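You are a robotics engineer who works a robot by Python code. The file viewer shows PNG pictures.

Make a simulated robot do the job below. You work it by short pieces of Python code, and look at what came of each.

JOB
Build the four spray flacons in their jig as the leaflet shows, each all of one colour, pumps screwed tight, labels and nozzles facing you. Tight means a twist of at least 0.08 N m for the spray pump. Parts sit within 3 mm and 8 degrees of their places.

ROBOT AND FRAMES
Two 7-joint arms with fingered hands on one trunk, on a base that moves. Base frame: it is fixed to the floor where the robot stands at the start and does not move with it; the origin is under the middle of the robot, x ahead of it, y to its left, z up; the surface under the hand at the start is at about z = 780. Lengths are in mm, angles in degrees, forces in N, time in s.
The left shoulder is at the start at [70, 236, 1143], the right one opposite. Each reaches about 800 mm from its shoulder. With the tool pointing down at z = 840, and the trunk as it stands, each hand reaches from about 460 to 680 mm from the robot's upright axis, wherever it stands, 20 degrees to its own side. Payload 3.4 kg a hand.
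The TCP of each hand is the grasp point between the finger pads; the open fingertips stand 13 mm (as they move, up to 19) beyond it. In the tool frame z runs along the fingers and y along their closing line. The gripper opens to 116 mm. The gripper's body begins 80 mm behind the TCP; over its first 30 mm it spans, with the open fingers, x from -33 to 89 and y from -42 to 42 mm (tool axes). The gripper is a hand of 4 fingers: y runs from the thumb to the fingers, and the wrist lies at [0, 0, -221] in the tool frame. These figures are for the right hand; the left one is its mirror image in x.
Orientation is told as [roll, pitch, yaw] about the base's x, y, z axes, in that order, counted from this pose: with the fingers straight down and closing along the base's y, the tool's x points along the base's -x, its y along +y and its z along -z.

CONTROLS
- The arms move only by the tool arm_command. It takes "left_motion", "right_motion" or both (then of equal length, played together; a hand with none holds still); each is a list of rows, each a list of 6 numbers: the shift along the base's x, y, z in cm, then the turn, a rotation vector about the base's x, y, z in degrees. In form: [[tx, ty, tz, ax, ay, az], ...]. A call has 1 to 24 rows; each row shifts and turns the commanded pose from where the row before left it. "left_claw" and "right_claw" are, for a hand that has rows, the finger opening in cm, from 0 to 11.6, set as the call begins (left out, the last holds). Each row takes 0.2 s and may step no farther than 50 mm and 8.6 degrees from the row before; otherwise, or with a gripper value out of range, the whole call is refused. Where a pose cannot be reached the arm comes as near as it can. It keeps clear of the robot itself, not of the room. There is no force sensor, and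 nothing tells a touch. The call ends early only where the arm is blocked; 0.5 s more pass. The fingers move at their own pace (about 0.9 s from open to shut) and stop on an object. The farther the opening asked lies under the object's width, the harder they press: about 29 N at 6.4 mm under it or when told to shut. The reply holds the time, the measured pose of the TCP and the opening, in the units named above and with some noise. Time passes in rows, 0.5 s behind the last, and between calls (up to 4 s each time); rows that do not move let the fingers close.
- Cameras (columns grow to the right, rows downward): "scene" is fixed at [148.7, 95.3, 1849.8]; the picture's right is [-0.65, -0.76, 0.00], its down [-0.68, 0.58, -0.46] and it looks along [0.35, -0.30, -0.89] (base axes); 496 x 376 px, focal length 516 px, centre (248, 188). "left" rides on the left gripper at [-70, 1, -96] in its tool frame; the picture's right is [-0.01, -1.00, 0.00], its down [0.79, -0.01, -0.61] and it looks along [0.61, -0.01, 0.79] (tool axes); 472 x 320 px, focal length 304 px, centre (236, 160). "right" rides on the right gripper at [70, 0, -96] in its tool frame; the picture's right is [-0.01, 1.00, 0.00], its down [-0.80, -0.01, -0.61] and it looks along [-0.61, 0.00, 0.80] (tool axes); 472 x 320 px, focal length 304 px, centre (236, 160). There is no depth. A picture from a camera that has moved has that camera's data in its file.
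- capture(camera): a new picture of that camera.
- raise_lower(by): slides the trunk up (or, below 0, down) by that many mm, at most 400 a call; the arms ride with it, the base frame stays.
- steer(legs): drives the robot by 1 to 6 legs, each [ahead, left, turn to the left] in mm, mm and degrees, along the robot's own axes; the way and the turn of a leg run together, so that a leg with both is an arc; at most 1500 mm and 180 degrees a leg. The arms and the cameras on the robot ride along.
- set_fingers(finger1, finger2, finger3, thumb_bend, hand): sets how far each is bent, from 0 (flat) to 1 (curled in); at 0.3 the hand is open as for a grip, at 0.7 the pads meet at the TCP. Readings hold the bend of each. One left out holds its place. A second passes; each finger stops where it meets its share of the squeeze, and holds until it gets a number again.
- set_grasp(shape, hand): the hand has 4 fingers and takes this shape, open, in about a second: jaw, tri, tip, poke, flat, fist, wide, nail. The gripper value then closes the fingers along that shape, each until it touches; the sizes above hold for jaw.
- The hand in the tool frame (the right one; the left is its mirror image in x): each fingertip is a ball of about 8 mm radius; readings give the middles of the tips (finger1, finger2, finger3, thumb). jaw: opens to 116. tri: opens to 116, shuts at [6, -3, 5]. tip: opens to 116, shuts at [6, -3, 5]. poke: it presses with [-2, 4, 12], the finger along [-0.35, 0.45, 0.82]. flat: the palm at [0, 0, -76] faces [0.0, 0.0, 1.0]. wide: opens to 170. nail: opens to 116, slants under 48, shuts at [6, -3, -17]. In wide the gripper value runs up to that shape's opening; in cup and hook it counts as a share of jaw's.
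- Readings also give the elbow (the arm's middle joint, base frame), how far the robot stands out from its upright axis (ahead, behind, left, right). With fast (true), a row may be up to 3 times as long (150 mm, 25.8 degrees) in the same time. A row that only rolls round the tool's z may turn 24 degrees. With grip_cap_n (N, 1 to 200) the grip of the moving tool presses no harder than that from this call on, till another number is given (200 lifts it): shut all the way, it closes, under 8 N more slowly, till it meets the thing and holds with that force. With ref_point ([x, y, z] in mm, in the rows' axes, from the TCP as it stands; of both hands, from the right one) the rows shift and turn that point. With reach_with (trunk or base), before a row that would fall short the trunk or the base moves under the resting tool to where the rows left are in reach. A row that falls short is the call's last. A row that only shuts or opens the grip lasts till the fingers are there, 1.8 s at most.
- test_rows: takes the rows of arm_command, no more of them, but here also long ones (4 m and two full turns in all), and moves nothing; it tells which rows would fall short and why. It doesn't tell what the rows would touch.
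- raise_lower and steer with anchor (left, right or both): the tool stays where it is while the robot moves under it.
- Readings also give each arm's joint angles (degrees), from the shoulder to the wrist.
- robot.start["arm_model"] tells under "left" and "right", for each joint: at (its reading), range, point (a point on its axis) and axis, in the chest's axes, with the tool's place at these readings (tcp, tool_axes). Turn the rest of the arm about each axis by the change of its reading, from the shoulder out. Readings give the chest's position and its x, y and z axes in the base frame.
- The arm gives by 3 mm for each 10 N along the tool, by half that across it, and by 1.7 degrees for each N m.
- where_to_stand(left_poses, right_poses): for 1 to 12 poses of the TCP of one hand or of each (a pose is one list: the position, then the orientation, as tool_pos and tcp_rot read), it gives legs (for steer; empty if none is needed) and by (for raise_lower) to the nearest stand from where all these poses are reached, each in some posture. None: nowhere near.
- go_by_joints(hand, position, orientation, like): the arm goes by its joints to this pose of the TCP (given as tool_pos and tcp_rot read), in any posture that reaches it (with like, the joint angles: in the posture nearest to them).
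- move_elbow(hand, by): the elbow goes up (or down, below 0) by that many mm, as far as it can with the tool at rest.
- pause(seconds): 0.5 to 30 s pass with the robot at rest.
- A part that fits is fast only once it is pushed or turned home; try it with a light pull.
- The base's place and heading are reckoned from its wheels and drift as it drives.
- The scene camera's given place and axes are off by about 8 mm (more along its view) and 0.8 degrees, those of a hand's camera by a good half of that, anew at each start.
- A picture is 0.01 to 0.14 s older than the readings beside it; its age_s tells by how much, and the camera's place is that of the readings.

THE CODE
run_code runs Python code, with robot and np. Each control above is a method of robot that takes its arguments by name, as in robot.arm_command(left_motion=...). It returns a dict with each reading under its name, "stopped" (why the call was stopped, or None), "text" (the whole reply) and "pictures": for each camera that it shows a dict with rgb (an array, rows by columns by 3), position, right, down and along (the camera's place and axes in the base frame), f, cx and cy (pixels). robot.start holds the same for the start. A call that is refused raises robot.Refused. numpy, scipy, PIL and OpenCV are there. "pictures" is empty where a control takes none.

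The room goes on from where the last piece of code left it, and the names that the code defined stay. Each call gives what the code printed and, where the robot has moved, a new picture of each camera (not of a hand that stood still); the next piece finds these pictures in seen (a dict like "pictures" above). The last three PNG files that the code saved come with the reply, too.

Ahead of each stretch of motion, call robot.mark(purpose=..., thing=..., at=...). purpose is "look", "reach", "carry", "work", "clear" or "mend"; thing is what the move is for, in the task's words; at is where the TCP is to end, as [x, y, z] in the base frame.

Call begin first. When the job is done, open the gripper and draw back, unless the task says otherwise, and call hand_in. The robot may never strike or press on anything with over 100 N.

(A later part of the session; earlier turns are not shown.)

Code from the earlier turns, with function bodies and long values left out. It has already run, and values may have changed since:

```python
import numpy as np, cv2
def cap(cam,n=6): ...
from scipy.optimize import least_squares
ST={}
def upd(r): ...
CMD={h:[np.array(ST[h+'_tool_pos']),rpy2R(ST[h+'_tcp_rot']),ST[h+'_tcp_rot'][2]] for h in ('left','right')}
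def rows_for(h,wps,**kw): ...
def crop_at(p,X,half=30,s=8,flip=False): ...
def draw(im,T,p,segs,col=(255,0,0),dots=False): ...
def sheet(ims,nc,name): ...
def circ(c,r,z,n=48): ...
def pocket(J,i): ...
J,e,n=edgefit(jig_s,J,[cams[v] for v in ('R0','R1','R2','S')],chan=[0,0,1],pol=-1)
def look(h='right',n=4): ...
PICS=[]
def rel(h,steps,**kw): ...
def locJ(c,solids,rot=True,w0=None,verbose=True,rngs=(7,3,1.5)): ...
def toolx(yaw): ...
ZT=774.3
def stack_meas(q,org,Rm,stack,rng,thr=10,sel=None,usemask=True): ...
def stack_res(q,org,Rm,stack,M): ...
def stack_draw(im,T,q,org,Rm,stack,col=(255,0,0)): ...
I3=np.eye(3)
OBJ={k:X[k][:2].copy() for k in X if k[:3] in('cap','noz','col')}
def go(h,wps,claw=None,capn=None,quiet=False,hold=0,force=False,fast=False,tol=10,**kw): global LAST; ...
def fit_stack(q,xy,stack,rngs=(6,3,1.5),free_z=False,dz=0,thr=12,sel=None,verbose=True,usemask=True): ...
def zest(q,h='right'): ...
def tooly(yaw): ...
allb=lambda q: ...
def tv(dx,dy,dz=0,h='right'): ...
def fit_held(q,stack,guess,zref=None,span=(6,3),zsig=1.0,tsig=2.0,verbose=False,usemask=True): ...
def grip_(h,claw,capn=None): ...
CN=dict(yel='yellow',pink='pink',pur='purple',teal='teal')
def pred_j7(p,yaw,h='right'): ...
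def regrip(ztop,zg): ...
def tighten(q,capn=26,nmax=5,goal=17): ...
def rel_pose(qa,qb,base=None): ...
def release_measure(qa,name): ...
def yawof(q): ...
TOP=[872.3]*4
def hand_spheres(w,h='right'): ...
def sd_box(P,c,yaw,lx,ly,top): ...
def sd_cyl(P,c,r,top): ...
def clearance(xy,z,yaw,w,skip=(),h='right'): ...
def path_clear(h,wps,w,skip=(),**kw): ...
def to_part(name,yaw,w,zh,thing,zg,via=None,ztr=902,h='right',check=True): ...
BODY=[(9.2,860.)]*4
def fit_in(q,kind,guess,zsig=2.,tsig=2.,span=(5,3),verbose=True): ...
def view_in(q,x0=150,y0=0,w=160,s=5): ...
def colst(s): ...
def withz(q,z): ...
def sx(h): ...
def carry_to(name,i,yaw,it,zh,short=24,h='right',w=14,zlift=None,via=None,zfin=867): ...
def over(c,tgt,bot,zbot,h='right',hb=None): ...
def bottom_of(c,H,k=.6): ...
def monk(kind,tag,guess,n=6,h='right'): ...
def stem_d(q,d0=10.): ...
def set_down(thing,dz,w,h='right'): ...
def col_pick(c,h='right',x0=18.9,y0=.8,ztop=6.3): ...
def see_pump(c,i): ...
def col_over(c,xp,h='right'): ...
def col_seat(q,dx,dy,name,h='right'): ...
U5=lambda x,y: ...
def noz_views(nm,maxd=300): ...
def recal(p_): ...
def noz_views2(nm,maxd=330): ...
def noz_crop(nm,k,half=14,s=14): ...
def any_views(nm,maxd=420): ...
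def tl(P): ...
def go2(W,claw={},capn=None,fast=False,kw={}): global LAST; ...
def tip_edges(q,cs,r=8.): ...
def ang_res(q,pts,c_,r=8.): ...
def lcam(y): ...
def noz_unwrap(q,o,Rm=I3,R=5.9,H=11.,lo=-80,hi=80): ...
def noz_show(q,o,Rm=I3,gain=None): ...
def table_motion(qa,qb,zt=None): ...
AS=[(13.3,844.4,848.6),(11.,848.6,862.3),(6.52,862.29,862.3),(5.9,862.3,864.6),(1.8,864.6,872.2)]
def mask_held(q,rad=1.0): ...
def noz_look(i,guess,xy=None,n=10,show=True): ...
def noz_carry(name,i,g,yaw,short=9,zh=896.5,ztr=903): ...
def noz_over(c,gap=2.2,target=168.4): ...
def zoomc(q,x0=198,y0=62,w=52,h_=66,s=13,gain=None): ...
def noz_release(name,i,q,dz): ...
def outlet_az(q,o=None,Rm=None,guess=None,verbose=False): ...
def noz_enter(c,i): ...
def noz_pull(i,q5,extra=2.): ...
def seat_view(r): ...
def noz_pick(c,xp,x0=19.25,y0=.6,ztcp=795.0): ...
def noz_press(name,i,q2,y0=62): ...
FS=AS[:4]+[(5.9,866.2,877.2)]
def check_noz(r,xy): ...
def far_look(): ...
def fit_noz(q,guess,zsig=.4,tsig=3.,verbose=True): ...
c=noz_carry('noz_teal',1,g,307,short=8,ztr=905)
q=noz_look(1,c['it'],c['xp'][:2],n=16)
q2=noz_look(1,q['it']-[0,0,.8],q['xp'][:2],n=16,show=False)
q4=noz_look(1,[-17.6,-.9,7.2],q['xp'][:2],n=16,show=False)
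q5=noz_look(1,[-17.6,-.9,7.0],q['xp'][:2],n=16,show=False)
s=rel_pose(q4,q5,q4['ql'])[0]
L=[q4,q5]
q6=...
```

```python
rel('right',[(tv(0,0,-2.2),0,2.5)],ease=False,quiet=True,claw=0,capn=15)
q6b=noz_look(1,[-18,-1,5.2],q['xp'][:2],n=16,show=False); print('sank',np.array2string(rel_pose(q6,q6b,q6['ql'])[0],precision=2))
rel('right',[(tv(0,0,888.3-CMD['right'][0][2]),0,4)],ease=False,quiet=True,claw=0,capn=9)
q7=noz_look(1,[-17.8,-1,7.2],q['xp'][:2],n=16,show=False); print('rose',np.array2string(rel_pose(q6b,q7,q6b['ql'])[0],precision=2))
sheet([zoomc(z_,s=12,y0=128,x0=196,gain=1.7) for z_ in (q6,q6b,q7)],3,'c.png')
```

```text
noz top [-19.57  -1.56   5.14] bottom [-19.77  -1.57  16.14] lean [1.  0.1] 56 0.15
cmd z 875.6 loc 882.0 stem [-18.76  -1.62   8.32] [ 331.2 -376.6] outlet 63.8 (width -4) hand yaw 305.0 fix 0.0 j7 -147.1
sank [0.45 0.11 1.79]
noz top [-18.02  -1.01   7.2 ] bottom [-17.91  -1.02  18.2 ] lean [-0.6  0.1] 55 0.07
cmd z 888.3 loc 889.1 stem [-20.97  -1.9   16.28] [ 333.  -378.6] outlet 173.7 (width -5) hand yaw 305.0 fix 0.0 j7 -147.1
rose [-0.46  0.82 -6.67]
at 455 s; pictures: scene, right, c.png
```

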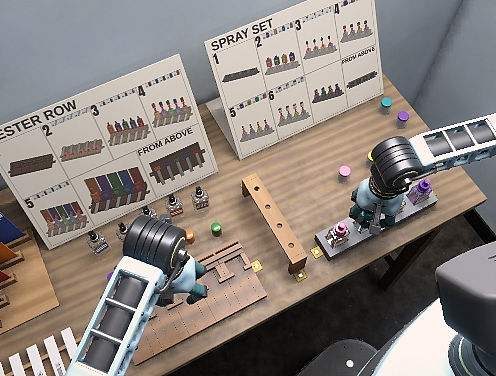

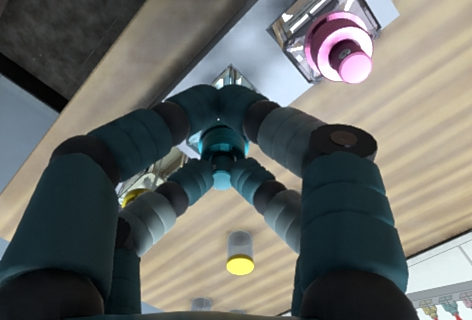

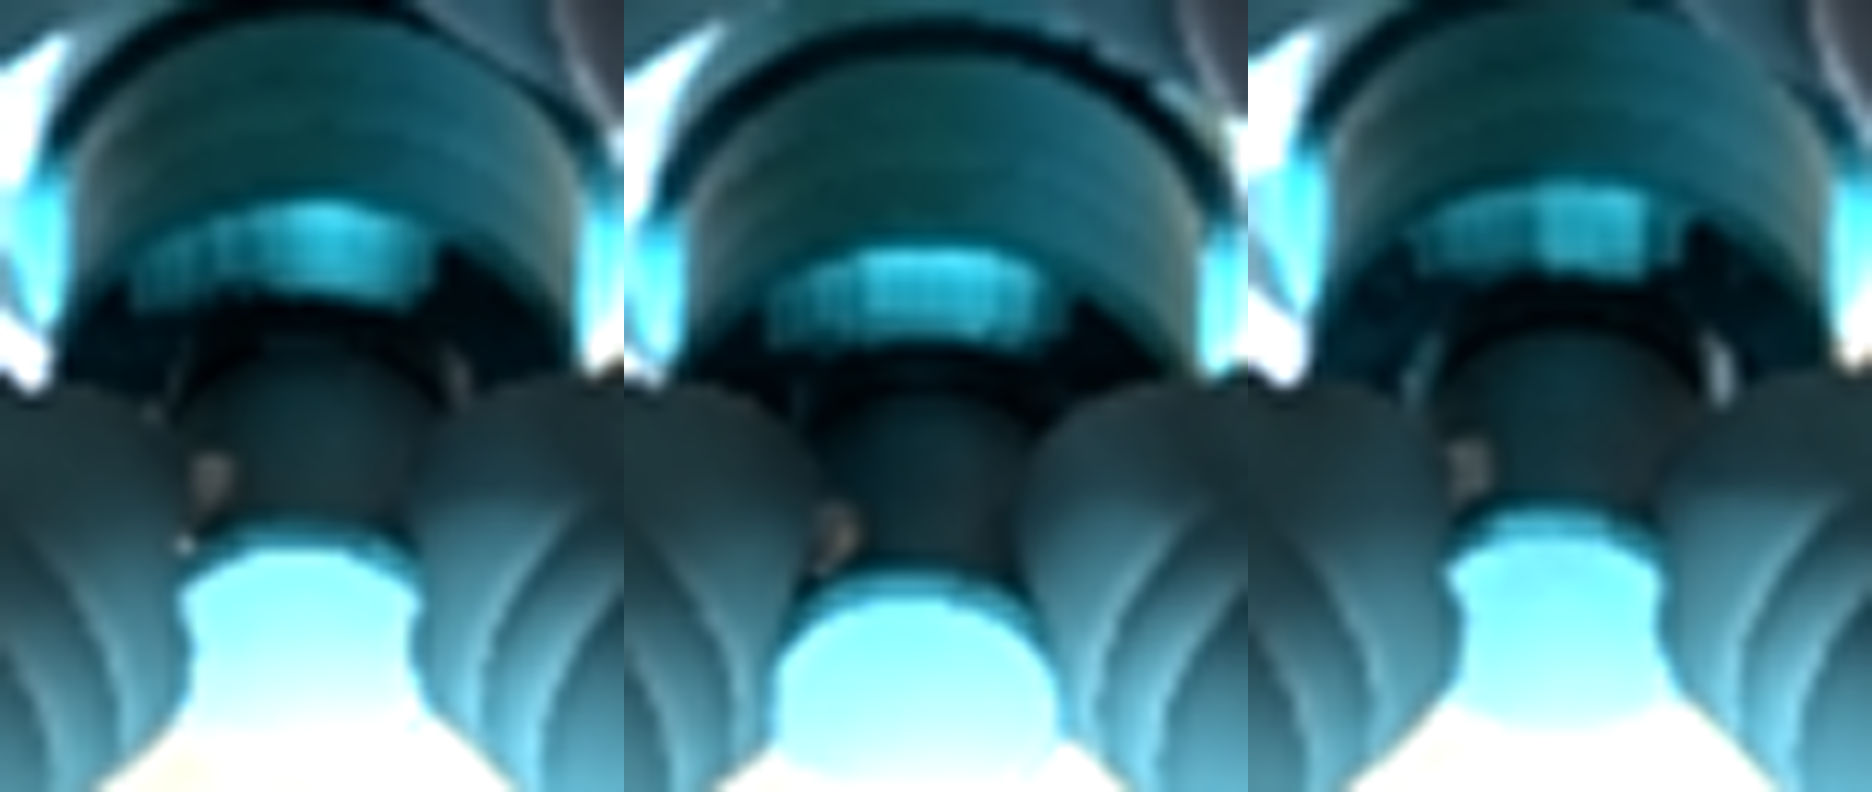

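```python
set_down('teal nozzle',-3.2,22); TOP[1]=877.5
r=look(n=20); r['ql']=locJ(r,allb,rngs=(4,2.5,1.5))
def check_noz(r,xy,y0=25):
    qz=withz(r['ql'],(r['ql']['t'][2]+r['t'][2])/2); xp=fit_stack(qz,xy,FS[:4],rngs=(4,2,1.2),thr=6,verbose=False); xn=fit_stack(qz,xp[:2],FS[4:],rngs=(2,1.2),thr=5,verbose=False)
    print(xp[:2],xn[:2],'outlet',outlet_az(qz,np.r_[xn[:2],877.2],I3)); im,T=view_in(r,x0=165,y0=y0,w=120,s=7); stack_draw(im,T,qz,xp,I3,FS); return im,noz_show(qz,np.r_[xn[:2],877.2])
a_,b_=check_noz(r,pocket(J,1),y0=90); sheet([a_],1,'a.png'); sheet([b_],1,'b.png')
# the pink nozzle is in this picture too
qz=withz(r['ql'],(r['ql']['t'][2]+r['t'][2])/2); xp=fit_stack(qz,pocket(J,0),FS,rngs=(4,2,1.2),thr=6); im,T=crop_at(qz,np.r_[xp[:2],862],55,7); stack_draw(im,T,qz,xp,I3,FS); sheet([im],1,'c.png'); print(outlet_az(qz,np.r_[xp[:2],877.2],I3))
```

```text
locJ [-0.54 -0.86  0.51 -0.01  0.    0.  ] 39 0.01 [ 322.4 -360.6  886.5]
[ 331.4 -376.7] [ 331.4 -376.5] outlet (np.float64(175.95562139417638), np.float64(-4.5))
fit [ 345.53 -305.74    0.  ] 274 0.36 in tool [31.59 50.51 37.65]
(np.float64(168.62270437442578), np.float64(-3.7))
at 456 s; pictures: scene, right, a.png, b.png, c.png
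```

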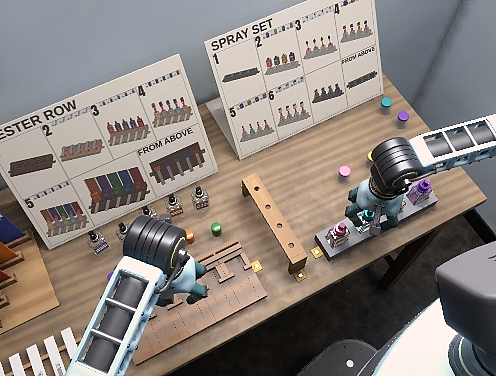

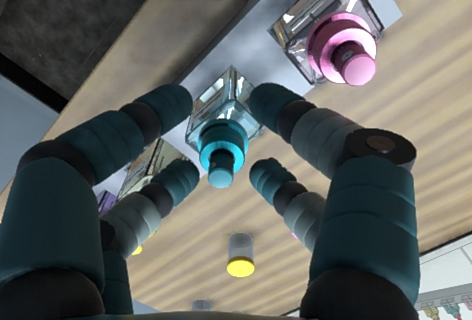

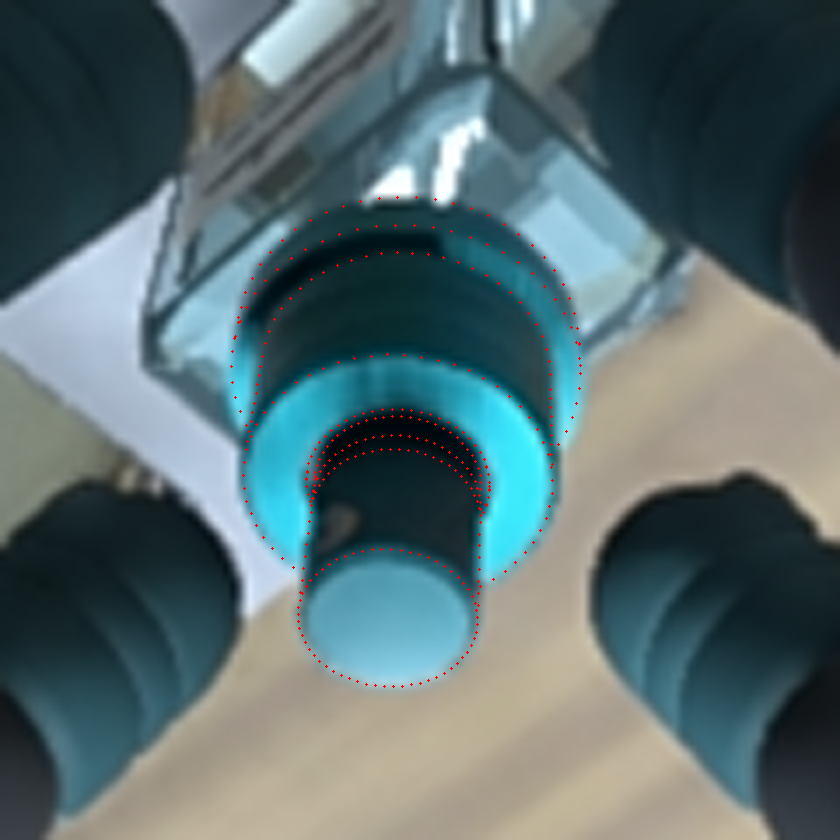

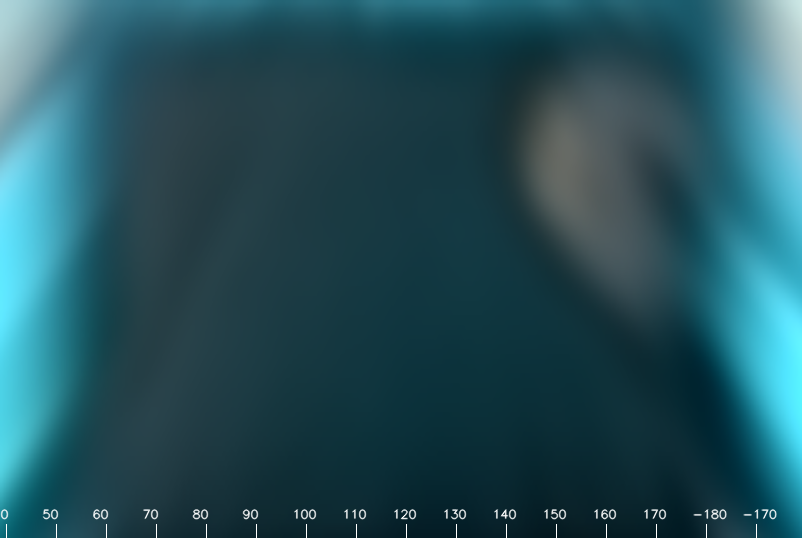

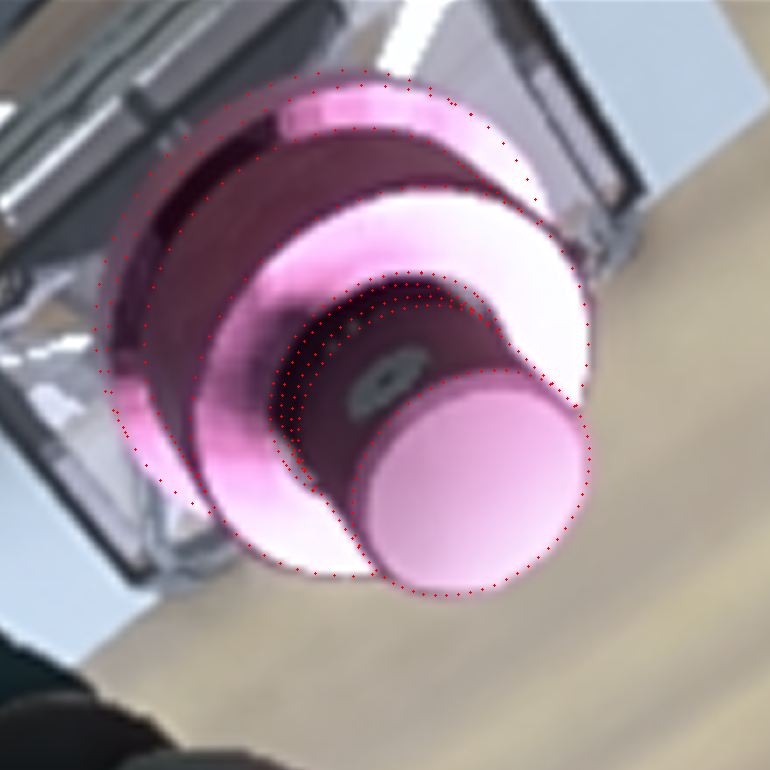

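```python
print(OBJ,TOP,BODY)
for nm in OBJ:
    out=[]
    for yaw in range(170,330,10):
        tg=OBJ[nm]-18.9*toolx(yaw); c1=min(clearance(tg,815.3,yaw,w_,(nm,)) for w_ in (38,22,8,-5))
        out.append('%d:%.0f%s'%(yaw,c1[0],'(%s)'%c1[1] if c1[0]<6 else ''))
    print(nm,' '.join(out),[round(pred_j7([*(OBJ[nm]-18.9*toolx(y)),815],y)) for y in (260,290)])
print([[round(pred_j7([*(pocket(J,i)-18.9*toolx(y)),900],y)) for y in (270,300)] for i in range(4)])
CS=[(13.3,ZT,809.3)]
ims=[]
for nm,pk in (('cap_pink',lambda p_:abs(p_['t'][0]-475)<6 and abs(p_['t'][1]+372)<6 and p_['t'][2]>815),('cap_pink',lambda p_:abs(p_['t'][0]-475)<6 and abs(p_['t'][1]+372)<6 and p_['t'][2]<800),('cap_yel',lambda p_:abs(p_['t'][0]-392)<4 and abs(p_['t'][1]+510)<4 and p_['t'][2]<805)):
    p_=[p_ for p_ in PICS if pk(p_)][0]; x=fit_stack(p_,OBJ[nm],[(13.3,805.5,809.3)],rngs=(5,2,1.2),thr=6); im,T=crop_at(p_,np.r_[x[:2],792],54,6); stack_draw(im,T,p_,x,I3,CS); ims.append(im)
sheet(ims,3,'a.png')
```

```text
{'cap_pink': array([ 452.6, -434.4]), 'cap_pur': array([ 470.3, -652. ]), 'cap_teal': array([ 525.1, -650.7]), 'cap_yel': array([ 437.7, -513.4])} [877.5, 877.5, 877.5, 877.5] [(11.2, 862.3), (11.2, 862.3), (11.2, 862.3), (11.2, 862.3)]
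cap_pink 170:23 180:24 190:20 200:14 210:10 220:9 230:12 240:17 250:20 260:21 270:20 280:16 290:11 300:9 310:11 320:14 [-132, -163]
cap_pur 170:32 180:34 190:33 200:30 210:27 220:21 230:16 240:11 250:6 260:3(cap_teal) 270:2(cap_teal) 280:3(cap_teal) 290:5(cap_teal) 300:-1(cap_teal) 310:-7(cap_teal) 320:-12(cap_teal) [-172, -203]
cap_teal 170:-5(cap_pur) 180:-4(cap_pur) 190:-5(cap_pur) 200:-7(cap_pur) 210:-11(cap_pur) 220:-13(cap_pur) 230:-9(cap_pur) 240:-3(cap_pur) 250:5(cap_pur) 260:3(cap_pur) 270:-2(leaf) 280:-5(leaf) 290:-7(leaf) 300:-8(leaf) 310:-6(leaf) 320:-3(leaf) [-180, -212]
cap_yel 170:23 180:24 190:27 200:31 210:37 220:43 230:44 240:46 250:50 260:54 270:55 280:54 290:48 300:42 310:36 320:31 [-144, -174]
[[-109, -140], [-120, -150], [-133, -163], [-149, -178]]
fit [ 454.22 -433.66    0.  ] 64 0.39 in tool [-64.8   -3.65  12.51]
fit [ 454.41 -435.02    0.  ] 63 0.59 in tool [-64.3   -8.51 -13.64]
fit [ 437.08 -512.77    0.  ] 63 0.27 in tool [-42.38  12.79 -11.18]
at 456 s; pictures: a.png
```

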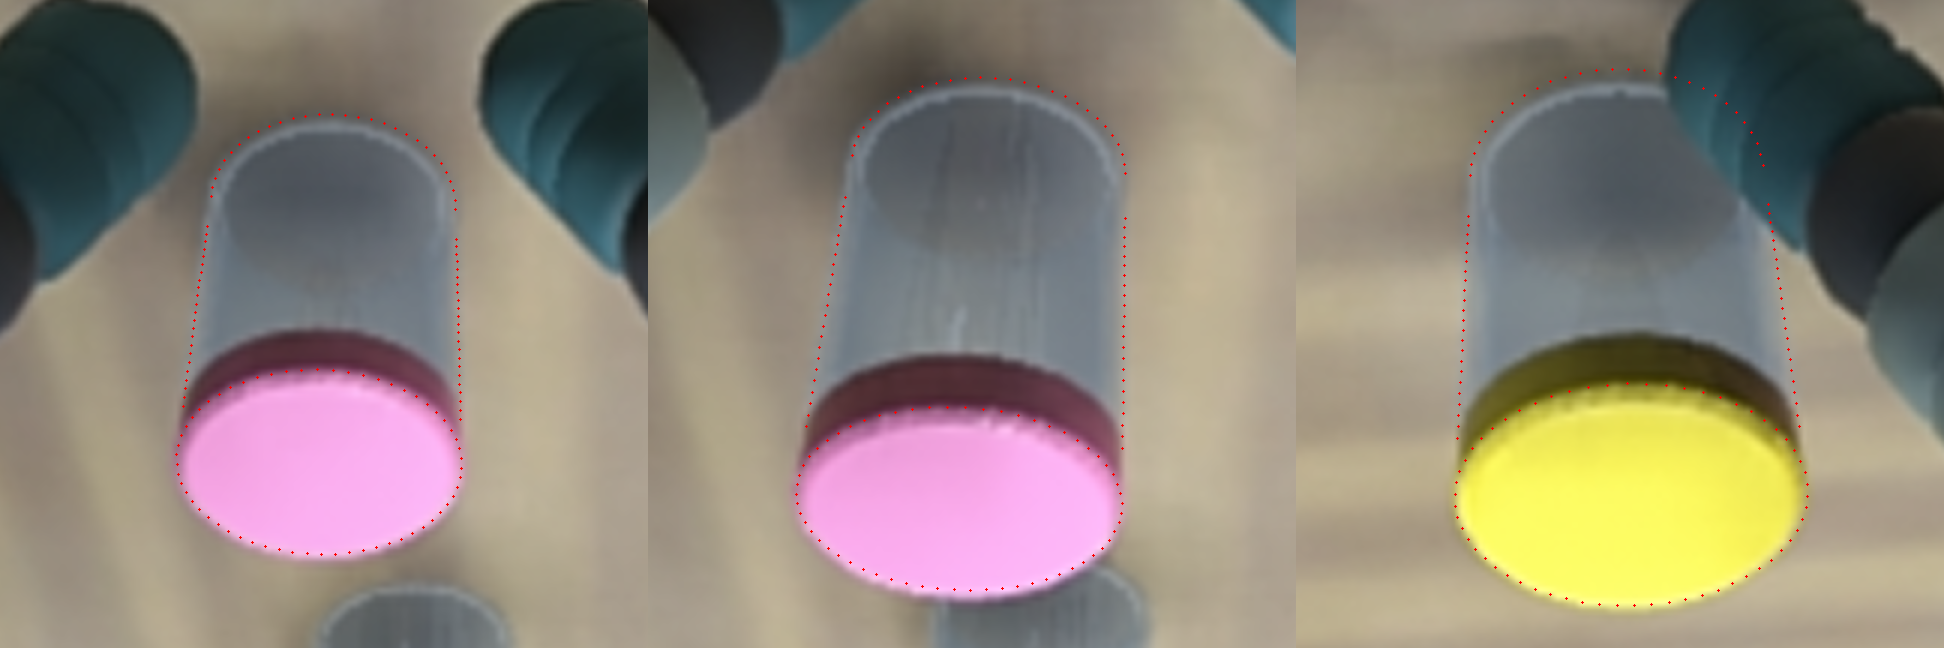

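```python
import inspect
from PIL import Image
s=cap('scene',8); q=look('right',4)
Image.fromarray(cv2.resize(s['rgb'],None,fx=3,fy=3,interpolation=cv2.INTER_CUBIC)).save('a.png')
Image.fromarray(cv2.resize(q['rgb'],None,fx=3,fy=3,interpolation=cv2.INTER_CUBIC)).save('b.png')
import dis
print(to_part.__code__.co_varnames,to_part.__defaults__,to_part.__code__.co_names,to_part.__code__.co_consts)
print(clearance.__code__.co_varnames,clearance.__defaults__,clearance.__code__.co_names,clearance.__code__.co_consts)
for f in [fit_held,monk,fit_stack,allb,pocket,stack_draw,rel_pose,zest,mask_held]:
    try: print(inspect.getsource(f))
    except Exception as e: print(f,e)
print(CS,FS,AS,J)
```

```text
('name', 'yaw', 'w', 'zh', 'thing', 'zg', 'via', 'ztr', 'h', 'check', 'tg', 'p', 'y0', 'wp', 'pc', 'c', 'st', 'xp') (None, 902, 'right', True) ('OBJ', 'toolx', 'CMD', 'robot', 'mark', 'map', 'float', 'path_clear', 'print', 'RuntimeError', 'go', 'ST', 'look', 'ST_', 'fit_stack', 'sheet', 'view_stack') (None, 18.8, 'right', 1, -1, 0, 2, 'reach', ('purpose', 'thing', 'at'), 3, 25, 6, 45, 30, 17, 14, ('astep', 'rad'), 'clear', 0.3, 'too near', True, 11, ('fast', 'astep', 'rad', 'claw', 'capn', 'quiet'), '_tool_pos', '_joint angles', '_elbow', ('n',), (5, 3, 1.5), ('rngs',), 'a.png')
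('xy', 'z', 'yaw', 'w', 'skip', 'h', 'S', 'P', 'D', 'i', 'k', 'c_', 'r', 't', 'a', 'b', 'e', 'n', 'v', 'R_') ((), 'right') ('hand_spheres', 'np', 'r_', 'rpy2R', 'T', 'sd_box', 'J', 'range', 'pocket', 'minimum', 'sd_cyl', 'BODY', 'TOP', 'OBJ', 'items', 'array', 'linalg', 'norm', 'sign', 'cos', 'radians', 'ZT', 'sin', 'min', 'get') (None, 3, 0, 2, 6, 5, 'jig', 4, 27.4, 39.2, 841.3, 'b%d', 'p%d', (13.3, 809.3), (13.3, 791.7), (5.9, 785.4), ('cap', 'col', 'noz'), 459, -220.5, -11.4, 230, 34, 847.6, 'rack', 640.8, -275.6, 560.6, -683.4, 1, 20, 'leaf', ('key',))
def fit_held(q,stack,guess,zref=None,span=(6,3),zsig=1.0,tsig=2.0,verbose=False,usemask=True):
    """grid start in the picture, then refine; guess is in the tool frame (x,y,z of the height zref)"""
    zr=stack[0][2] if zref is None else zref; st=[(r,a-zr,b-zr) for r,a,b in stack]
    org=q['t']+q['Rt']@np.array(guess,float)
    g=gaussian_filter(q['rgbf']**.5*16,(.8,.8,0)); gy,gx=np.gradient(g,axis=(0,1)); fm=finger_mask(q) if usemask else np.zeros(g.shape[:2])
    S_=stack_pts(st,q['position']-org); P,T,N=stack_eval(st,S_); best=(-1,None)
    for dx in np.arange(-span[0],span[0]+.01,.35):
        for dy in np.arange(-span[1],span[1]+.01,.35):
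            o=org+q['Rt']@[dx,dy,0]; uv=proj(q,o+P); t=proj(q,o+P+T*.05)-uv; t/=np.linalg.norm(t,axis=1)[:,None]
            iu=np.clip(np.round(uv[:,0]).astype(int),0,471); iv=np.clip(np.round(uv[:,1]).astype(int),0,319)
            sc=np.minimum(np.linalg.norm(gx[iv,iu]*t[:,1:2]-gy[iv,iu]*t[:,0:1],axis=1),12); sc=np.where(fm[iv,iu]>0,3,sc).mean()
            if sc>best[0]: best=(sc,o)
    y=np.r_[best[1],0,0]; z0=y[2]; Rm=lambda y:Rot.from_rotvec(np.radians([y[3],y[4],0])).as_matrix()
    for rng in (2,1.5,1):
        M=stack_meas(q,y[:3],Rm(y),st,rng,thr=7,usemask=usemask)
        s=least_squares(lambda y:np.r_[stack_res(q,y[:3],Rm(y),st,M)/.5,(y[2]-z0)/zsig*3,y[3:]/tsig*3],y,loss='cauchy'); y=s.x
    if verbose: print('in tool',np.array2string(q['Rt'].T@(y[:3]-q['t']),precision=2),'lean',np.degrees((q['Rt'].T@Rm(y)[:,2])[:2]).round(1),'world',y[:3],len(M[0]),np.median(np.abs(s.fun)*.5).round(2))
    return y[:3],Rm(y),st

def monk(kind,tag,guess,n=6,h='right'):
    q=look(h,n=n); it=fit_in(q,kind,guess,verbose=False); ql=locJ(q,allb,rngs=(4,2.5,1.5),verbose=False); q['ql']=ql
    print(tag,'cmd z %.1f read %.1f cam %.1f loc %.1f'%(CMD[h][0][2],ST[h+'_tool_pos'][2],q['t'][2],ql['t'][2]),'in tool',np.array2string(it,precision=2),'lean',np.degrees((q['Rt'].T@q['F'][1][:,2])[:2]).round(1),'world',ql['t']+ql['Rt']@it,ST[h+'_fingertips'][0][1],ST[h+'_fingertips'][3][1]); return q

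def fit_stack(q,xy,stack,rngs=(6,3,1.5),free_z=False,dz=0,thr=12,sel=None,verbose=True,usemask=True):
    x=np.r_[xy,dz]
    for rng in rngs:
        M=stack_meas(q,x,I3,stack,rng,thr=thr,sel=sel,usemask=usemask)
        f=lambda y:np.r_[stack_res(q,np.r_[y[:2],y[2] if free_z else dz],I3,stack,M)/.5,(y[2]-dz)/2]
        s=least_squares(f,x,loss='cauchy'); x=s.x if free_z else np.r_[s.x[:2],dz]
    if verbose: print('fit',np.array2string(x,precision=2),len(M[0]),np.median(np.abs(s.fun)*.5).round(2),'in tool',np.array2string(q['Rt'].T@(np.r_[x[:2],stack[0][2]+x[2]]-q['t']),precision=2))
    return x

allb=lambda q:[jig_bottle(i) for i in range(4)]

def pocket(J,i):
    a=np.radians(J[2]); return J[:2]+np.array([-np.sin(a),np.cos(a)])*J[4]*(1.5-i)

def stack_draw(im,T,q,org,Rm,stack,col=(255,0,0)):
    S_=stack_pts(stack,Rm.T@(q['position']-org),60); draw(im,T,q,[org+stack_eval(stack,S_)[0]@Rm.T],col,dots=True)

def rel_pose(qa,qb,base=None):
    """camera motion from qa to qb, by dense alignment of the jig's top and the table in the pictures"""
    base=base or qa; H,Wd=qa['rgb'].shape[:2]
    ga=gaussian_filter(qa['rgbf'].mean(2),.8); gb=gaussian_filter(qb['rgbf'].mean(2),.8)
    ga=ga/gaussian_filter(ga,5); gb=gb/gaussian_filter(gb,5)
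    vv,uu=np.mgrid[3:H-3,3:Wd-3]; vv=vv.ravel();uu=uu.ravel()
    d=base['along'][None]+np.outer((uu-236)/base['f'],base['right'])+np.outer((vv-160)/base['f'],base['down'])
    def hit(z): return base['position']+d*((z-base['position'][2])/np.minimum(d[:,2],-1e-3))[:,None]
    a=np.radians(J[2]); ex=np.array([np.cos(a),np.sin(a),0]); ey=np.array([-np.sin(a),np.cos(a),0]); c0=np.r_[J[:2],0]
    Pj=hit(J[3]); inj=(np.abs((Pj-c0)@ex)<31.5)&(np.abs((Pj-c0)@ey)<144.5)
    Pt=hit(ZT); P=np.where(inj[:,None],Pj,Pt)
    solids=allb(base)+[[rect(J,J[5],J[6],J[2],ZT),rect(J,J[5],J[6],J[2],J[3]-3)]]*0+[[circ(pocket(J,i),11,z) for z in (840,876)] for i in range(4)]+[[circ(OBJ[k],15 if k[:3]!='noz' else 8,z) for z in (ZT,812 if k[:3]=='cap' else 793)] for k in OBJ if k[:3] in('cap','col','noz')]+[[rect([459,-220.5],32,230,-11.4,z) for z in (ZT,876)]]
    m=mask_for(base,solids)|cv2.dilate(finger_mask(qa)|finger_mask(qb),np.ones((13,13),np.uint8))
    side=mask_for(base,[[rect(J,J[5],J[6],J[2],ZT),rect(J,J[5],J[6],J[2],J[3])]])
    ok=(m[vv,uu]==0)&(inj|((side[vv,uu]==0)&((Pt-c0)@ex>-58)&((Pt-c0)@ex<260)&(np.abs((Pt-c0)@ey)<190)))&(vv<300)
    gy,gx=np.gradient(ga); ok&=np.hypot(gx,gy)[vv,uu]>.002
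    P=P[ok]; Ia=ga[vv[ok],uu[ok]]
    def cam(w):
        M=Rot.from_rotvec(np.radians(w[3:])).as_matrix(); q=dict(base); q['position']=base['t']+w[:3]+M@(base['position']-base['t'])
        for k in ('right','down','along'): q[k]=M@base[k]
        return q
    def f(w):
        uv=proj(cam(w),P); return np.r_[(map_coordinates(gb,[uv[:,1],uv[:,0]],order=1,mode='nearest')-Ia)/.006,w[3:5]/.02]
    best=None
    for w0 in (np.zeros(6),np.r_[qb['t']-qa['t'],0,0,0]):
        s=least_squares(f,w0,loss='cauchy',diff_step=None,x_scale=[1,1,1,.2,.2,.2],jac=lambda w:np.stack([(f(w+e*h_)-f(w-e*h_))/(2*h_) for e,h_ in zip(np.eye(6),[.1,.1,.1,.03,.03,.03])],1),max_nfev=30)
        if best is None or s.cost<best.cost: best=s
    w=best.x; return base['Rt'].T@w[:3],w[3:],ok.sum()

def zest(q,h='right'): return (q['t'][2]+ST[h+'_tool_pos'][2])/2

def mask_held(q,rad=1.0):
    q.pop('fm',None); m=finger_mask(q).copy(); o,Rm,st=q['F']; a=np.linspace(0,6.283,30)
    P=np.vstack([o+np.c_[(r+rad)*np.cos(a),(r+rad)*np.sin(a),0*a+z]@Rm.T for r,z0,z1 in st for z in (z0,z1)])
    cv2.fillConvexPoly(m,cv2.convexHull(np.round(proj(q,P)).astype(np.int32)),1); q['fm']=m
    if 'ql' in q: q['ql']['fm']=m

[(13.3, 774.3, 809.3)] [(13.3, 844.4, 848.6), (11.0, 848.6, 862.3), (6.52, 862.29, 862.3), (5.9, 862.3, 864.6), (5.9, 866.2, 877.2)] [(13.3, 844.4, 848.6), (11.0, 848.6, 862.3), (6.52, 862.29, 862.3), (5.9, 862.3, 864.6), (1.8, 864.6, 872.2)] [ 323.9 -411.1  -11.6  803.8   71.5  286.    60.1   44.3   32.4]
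at 456 s; pictures: a.png, b.png
```

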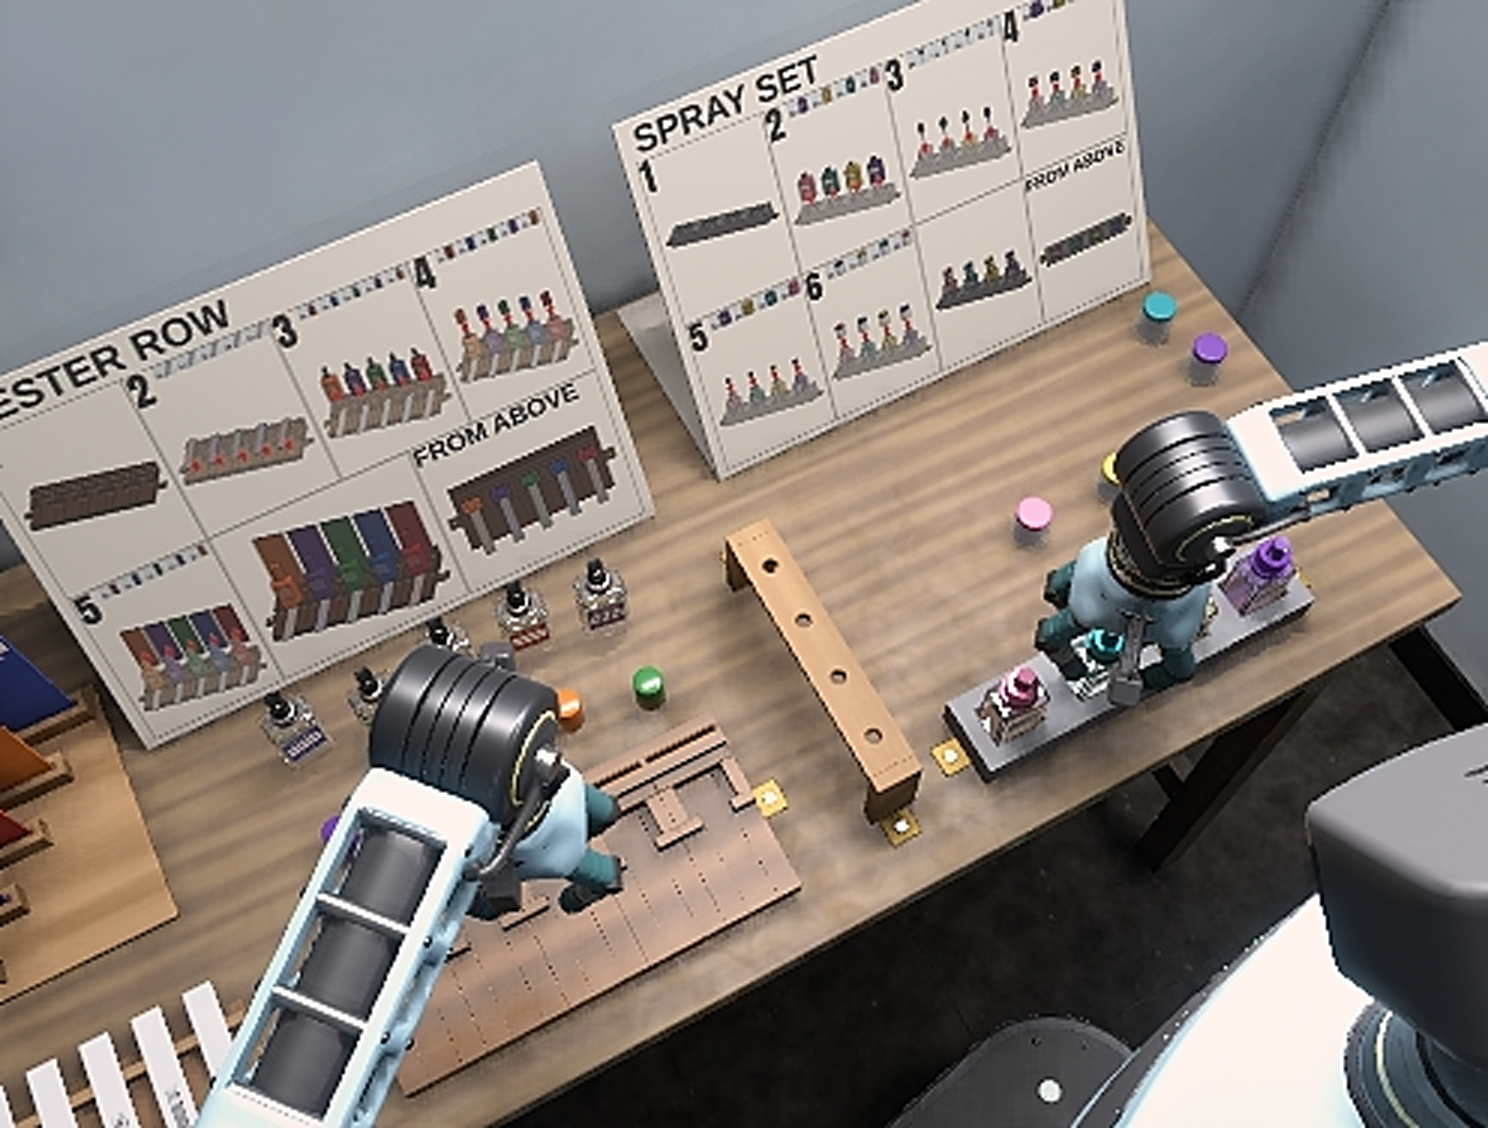

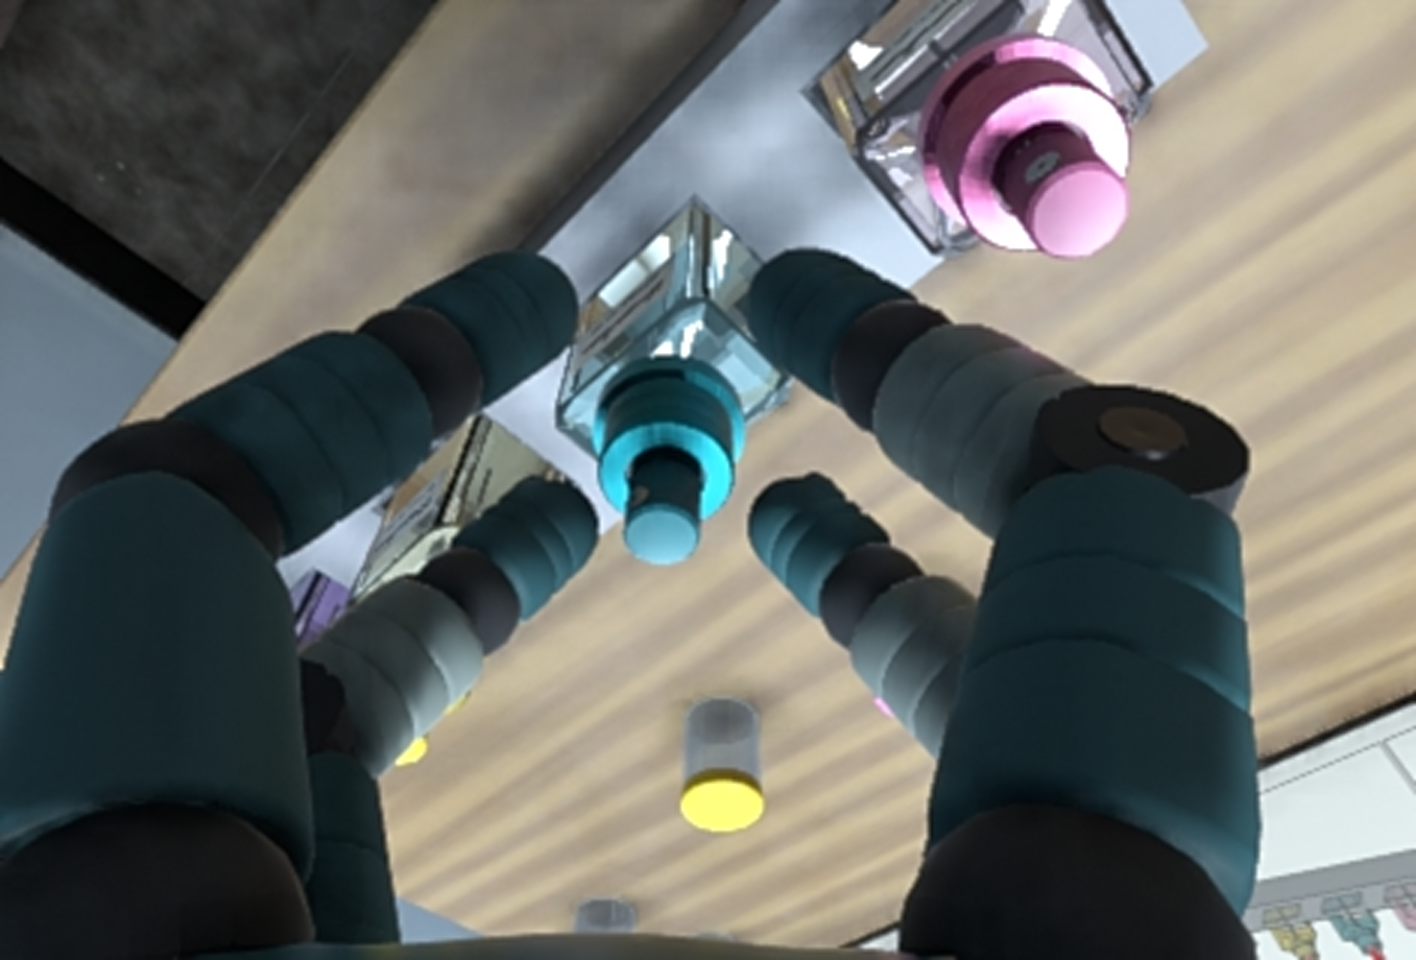

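```python
print(pred_j7(np.r_[OBJ['cap_pink'],848],285))
r_=to_part('cap_pink',285,38,848,'pink cap',815,ztr=908)
print(type(r_))
```

```text
-152.80282599195425
clear (np.float64(9.6), 'p1', array([ 364., -389.,  906.,  299.]))
[458.2, -453.4, 846.8] [ 457.5 -452.6  848. ] [53.9, 61.8, -66.1, 102.8, -107.9, 85.4, -156.4] [201.3, -619.2, 1105.0]
fit [ 452.95 -434.43    0.  ] 61 0.44 in tool [19.25  0.86 38.2 ]
<class 'tuple'>
at 458 s; pictures: scene, right, a.png
```

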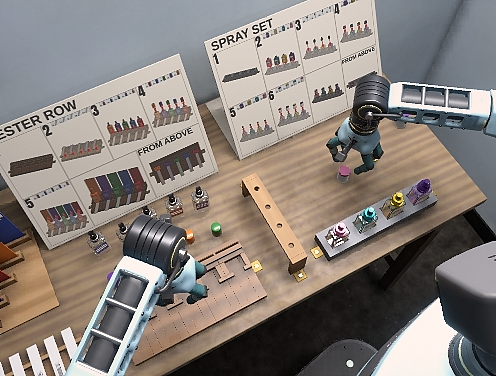

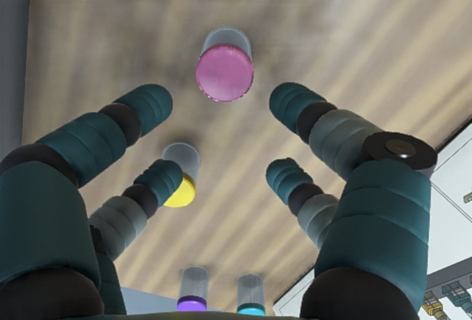

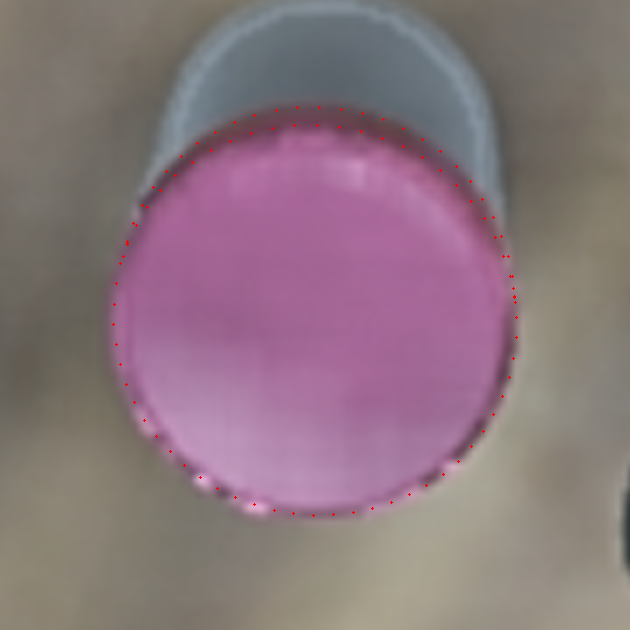

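```python
c,xp=r_ if isinstance(r_[0],dict) else r_[::-1]
print(xp,c['t'])
def mk(y): return [(y[3],ZT+y[2]*0+y[5],805.5+y[2]),(y[4],805.5+y[2],809.3+y[2])]
y=np.r_[xp[:2],0,13,13.27,0]
for rng in (3,2,1.2):
    M=stack_meas(c,np.r_[y[:2],0],I3,mk(y),rng,thr=5)
    s=least_squares(lambda y:np.r_[stack_res(c,np.r_[y[:2],0],I3,mk(y),M)/.5,y[2]/.5,y[5]/1.],y,loss='cauchy'); y=s.x; print(y.round(2),len(M[0]),np.median(np.abs(s.fun)))
im,T=view_in(c,x0=180,y0=15,w=100,s=10); stack_draw(im,T,c,np.r_[y[:2],0],I3,mk(y)); draw(im,T,c,[circ(y[:2],11.2,ZT)],(0,255,0),dots=True)
Image.fromarray(im).save('a.png')
```

```text
[ 453.  -434.4    0. ] [ 457.1 -453.2  847.5]
[ 453.2 -434.3    0.1   12.8   13.    -0.3] 113 0.924555833900884
[ 453.2 -434.4   -0.    12.8   13.     0.1] 109 0.805428685112838
[ 453.2 -434.3   -0.1   12.8   13.1    1.6] 112 0.7154187486261092
at 458 s; pictures: a.png
```

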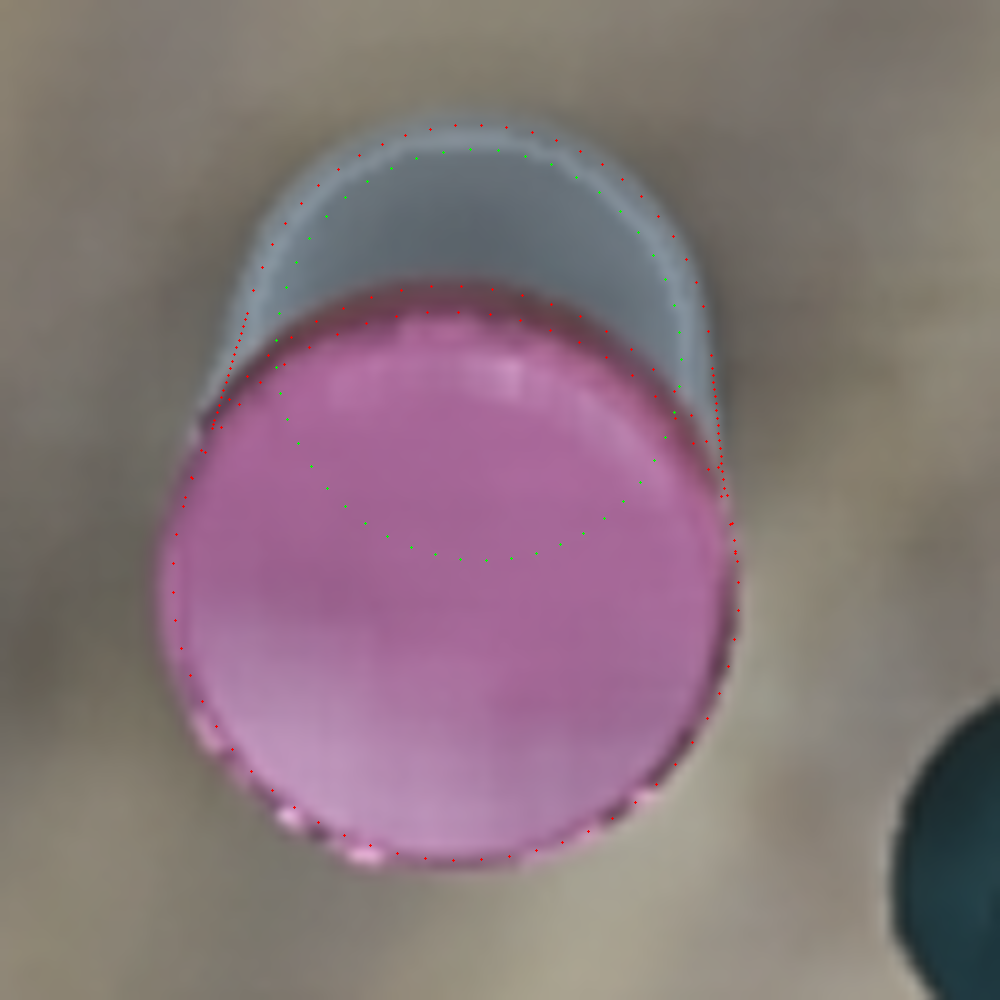

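```python
KT=809.3
def cap_pick(c,xp,h='right',x0=18.9,y0=.8,ztop=4.3):
    it=c['Rt'].T@(np.r_[xp[:2],KT]-c['t']); dz=-((it[2]+zest(c,h)-KT)/2-ztop)
    rel(h,[(tv(it[0]-x0,it[1]-y0,-8,h),0,16),(tv(0,0,dz+8,h),0,14)],rad=3,quiet=True)
    q=look(h,n=6); it=fit_in(q,'cap',[x0,y0,ztop],tsig=.3); print(ST[h+'_tool_pos'],q['t'],CMD[h][0])
    im=view_in(q,s=5)[0]; e=it-[x0,y0,ztop]
    if abs(e[0])>1.1 or abs(e[1])>2 or abs(e[2])>2.4: rel(h,[(tv(e[0],e[1],-e[2]*.7,h),0,5)],quiet=True); print('trim',e)
    grip_(h,0,11); upd(robot.arm_command(**{h+'_motion':[[0.]*6]})); print(ST[h+'_fingertips'])
    g=look(h,n=6); fit_in(g,'cap',[x0,y0,ztop]); sheet([im,view_in(g,s=5)[0]],2,'a.png'); return g
g=cap_pick(c,xp)
```

```text
in tool [17.6   1.31  4.31] lean [-0.1 -0.2] world [ 453.6 -432.9  810.6] 62 0.27
[457.1, -450.9, 815.4] [ 456.8 -450.2  814.9] [ 457.5 -452.3  814.3]
trim [-1.3  0.5  0. ]
[[19.2, 19.2, 3.9], [-18.7, 4.5, 4.9], [-18.8, -5.2, 4.9], [19.1, -17.7, 4.0]]
in tool [19.2   1.42  1.93] lean [-2.6 -0.5] world [ 454.9 -431.8  811.1] 37 0.36
at 463 s; pictures: scene, right, a.png
```

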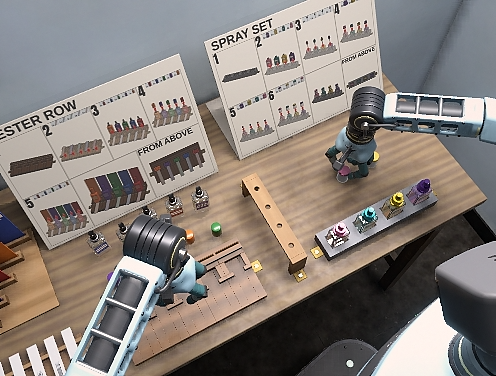

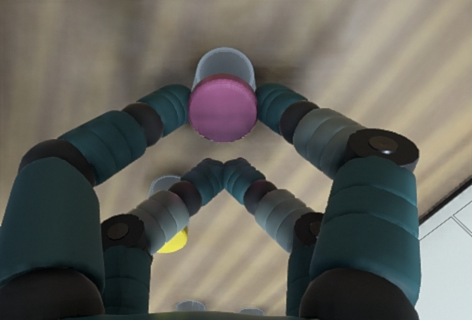

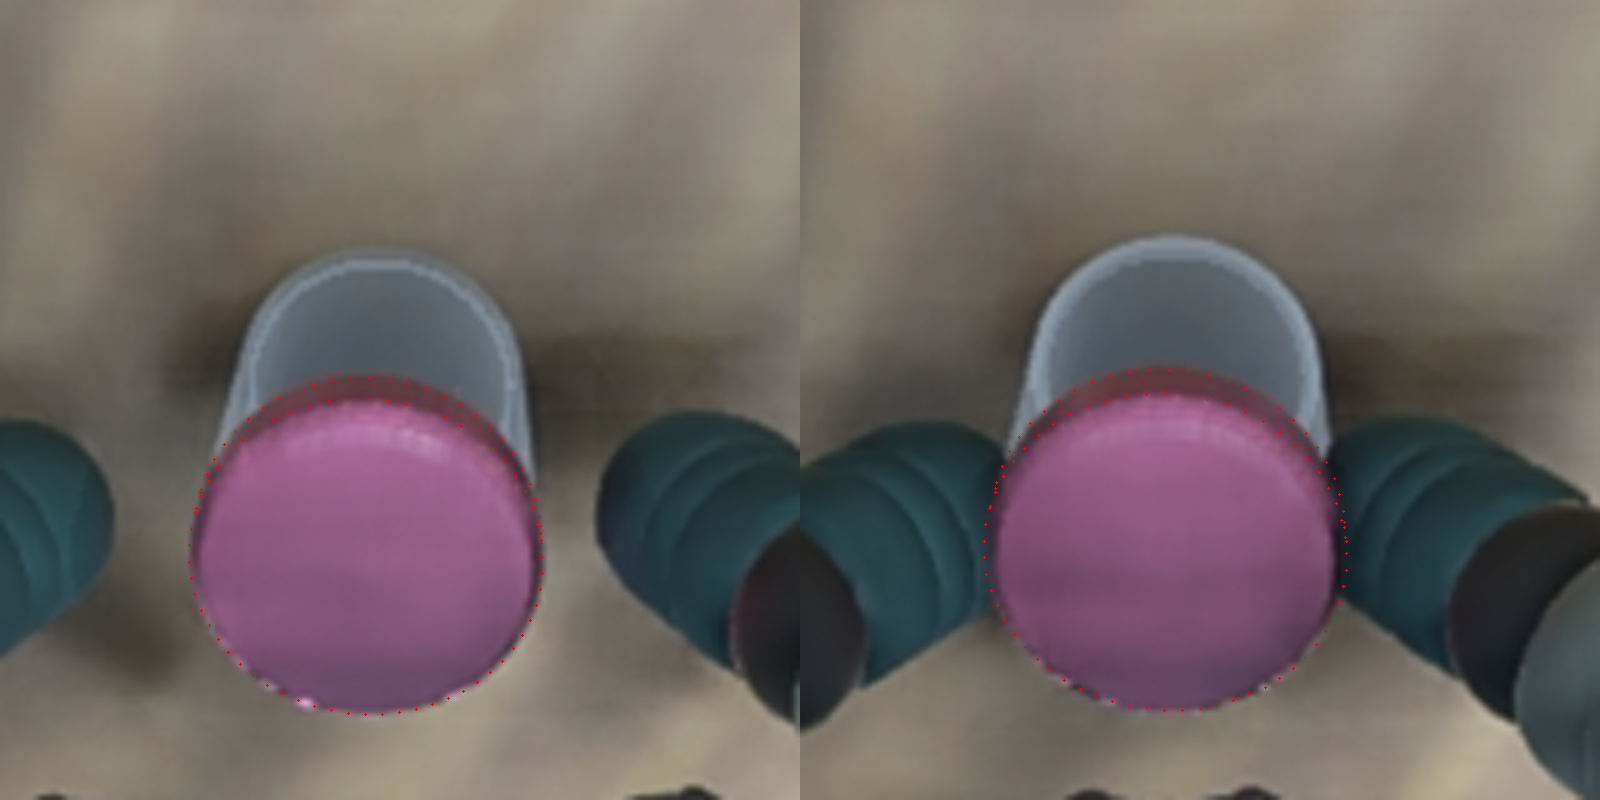

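```python
PX=[np.array(v) for v in [(345.6,-305.7),(331.4,-376.6),(317.5,-446.9),(303,-515.3)]]
def cap_carry(name,i,yaw,it,zh=924,h='right',via=None,short=0,zlift=None):
    p=CMD[h][0]; y0=CMD[h][2]; fin=PX[i]-it[0]*toolx(yaw)-it[1]*tooly(yaw); tg=fin-short*toolx(yaw)
    robot.mark(purpose='carry',thing=CN[name.split('_')[1]]+' cap',at=[*map(float,fin),888.])
    wp=[(p[0],p[1],p[2]+12,y0,12)]+via+[(tg[0],tg[1],zh,yaw,30)]
    OBJ.pop(name,None); print('clear',path_clear(h,wp,26,(),astep=8.5,rad=20))
    rows,sm=rows_for(h,wp,astep=8.5,rad=20); pts=np.vstack([np.r_[CMD[h][0],CMD[h][2]],sm]); best=(1e9,)
    for a,b in zip(pts[:-1],pts[1:]):
        for f_ in np.linspace(.1,1,10):
            p_=a+(b-a)*f_; cx=p_[:2]+it[0]*toolx(p_[3])+it[1]*tooly(p_[3]); zb=p_[2]-it[2]-35
            for k in range(4):
                for r,zt in ((26,841.3),(13.3,862.3),(13.3 if TOP[k]>880 else 5.9,TOP[k])):
                    d=max(np.linalg.norm(cx-PX[k])-13.3-r,zb-zt)
                    if d<best[0]: best=(round(d,1),k,p_.round())
            for k,v in OBJ.items():
                d=max(np.linalg.norm(cx-v)-26.6,zb-KT)
                if d<best[0]: best=(round(d,1),k,p_.round())
    print('cap clear',best)
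    if best[0]<4.5: raise RuntimeError('too near')
    go(h,wp,rad=20,quiet=True); print(ST[h+'_tool_pos'],CMD[h][0],ST[h+'_joint angles'],ST[h+'_fingertips'])
    c=look(h,n=8); fit_in(c,'cap',it); c['ql']=locJ(c,allb,rngs=(4,2.5,1.5)); return c
p=CMD['right'][0]
c=cap_carry('cap_pink',0,285,np.array([19.2,1.3,3.]),via=[(p[0]-3,p[1]+3,860,285,35),(395,-375,926,285,40)])
im,T=view_in(c,s=7); stack_draw(im,T,c['ql'],np.r_[PX[0],0],I3,FS,col=(0,255,0)); Image.fromarray(im).save('a.png')
```

```text
clear (np.float64(13.7), 'cap_yel', array([ 458., -453.,  816.,  285.]))
cap clear (np.float64(8.5), 0, array([ 350., -326.,  924.,  285.]))
[347.3, -321.5, 924.3] [ 349.3 -324.6  924. ] [57.8, 55.2, -65.0, 132.9, -105.0, 100.4, -122.2] [[19.2, 19.2, 3.9], [-18.7, 4.5, 4.9], [-18.8, -5.2, 4.9], [19.1, -17.7, 4.0]]
in tool [19.42  1.6   1.34] lean [-3.4  2. ] world [ 344.9 -303.1  922.5] 36 0.26
locJ [-0.27  0.06  0.86 -0.    0.    0.06] 85 0.11 [ 348.  -322.2  924.7]
at 465 s; pictures: scene, right, a.png
```

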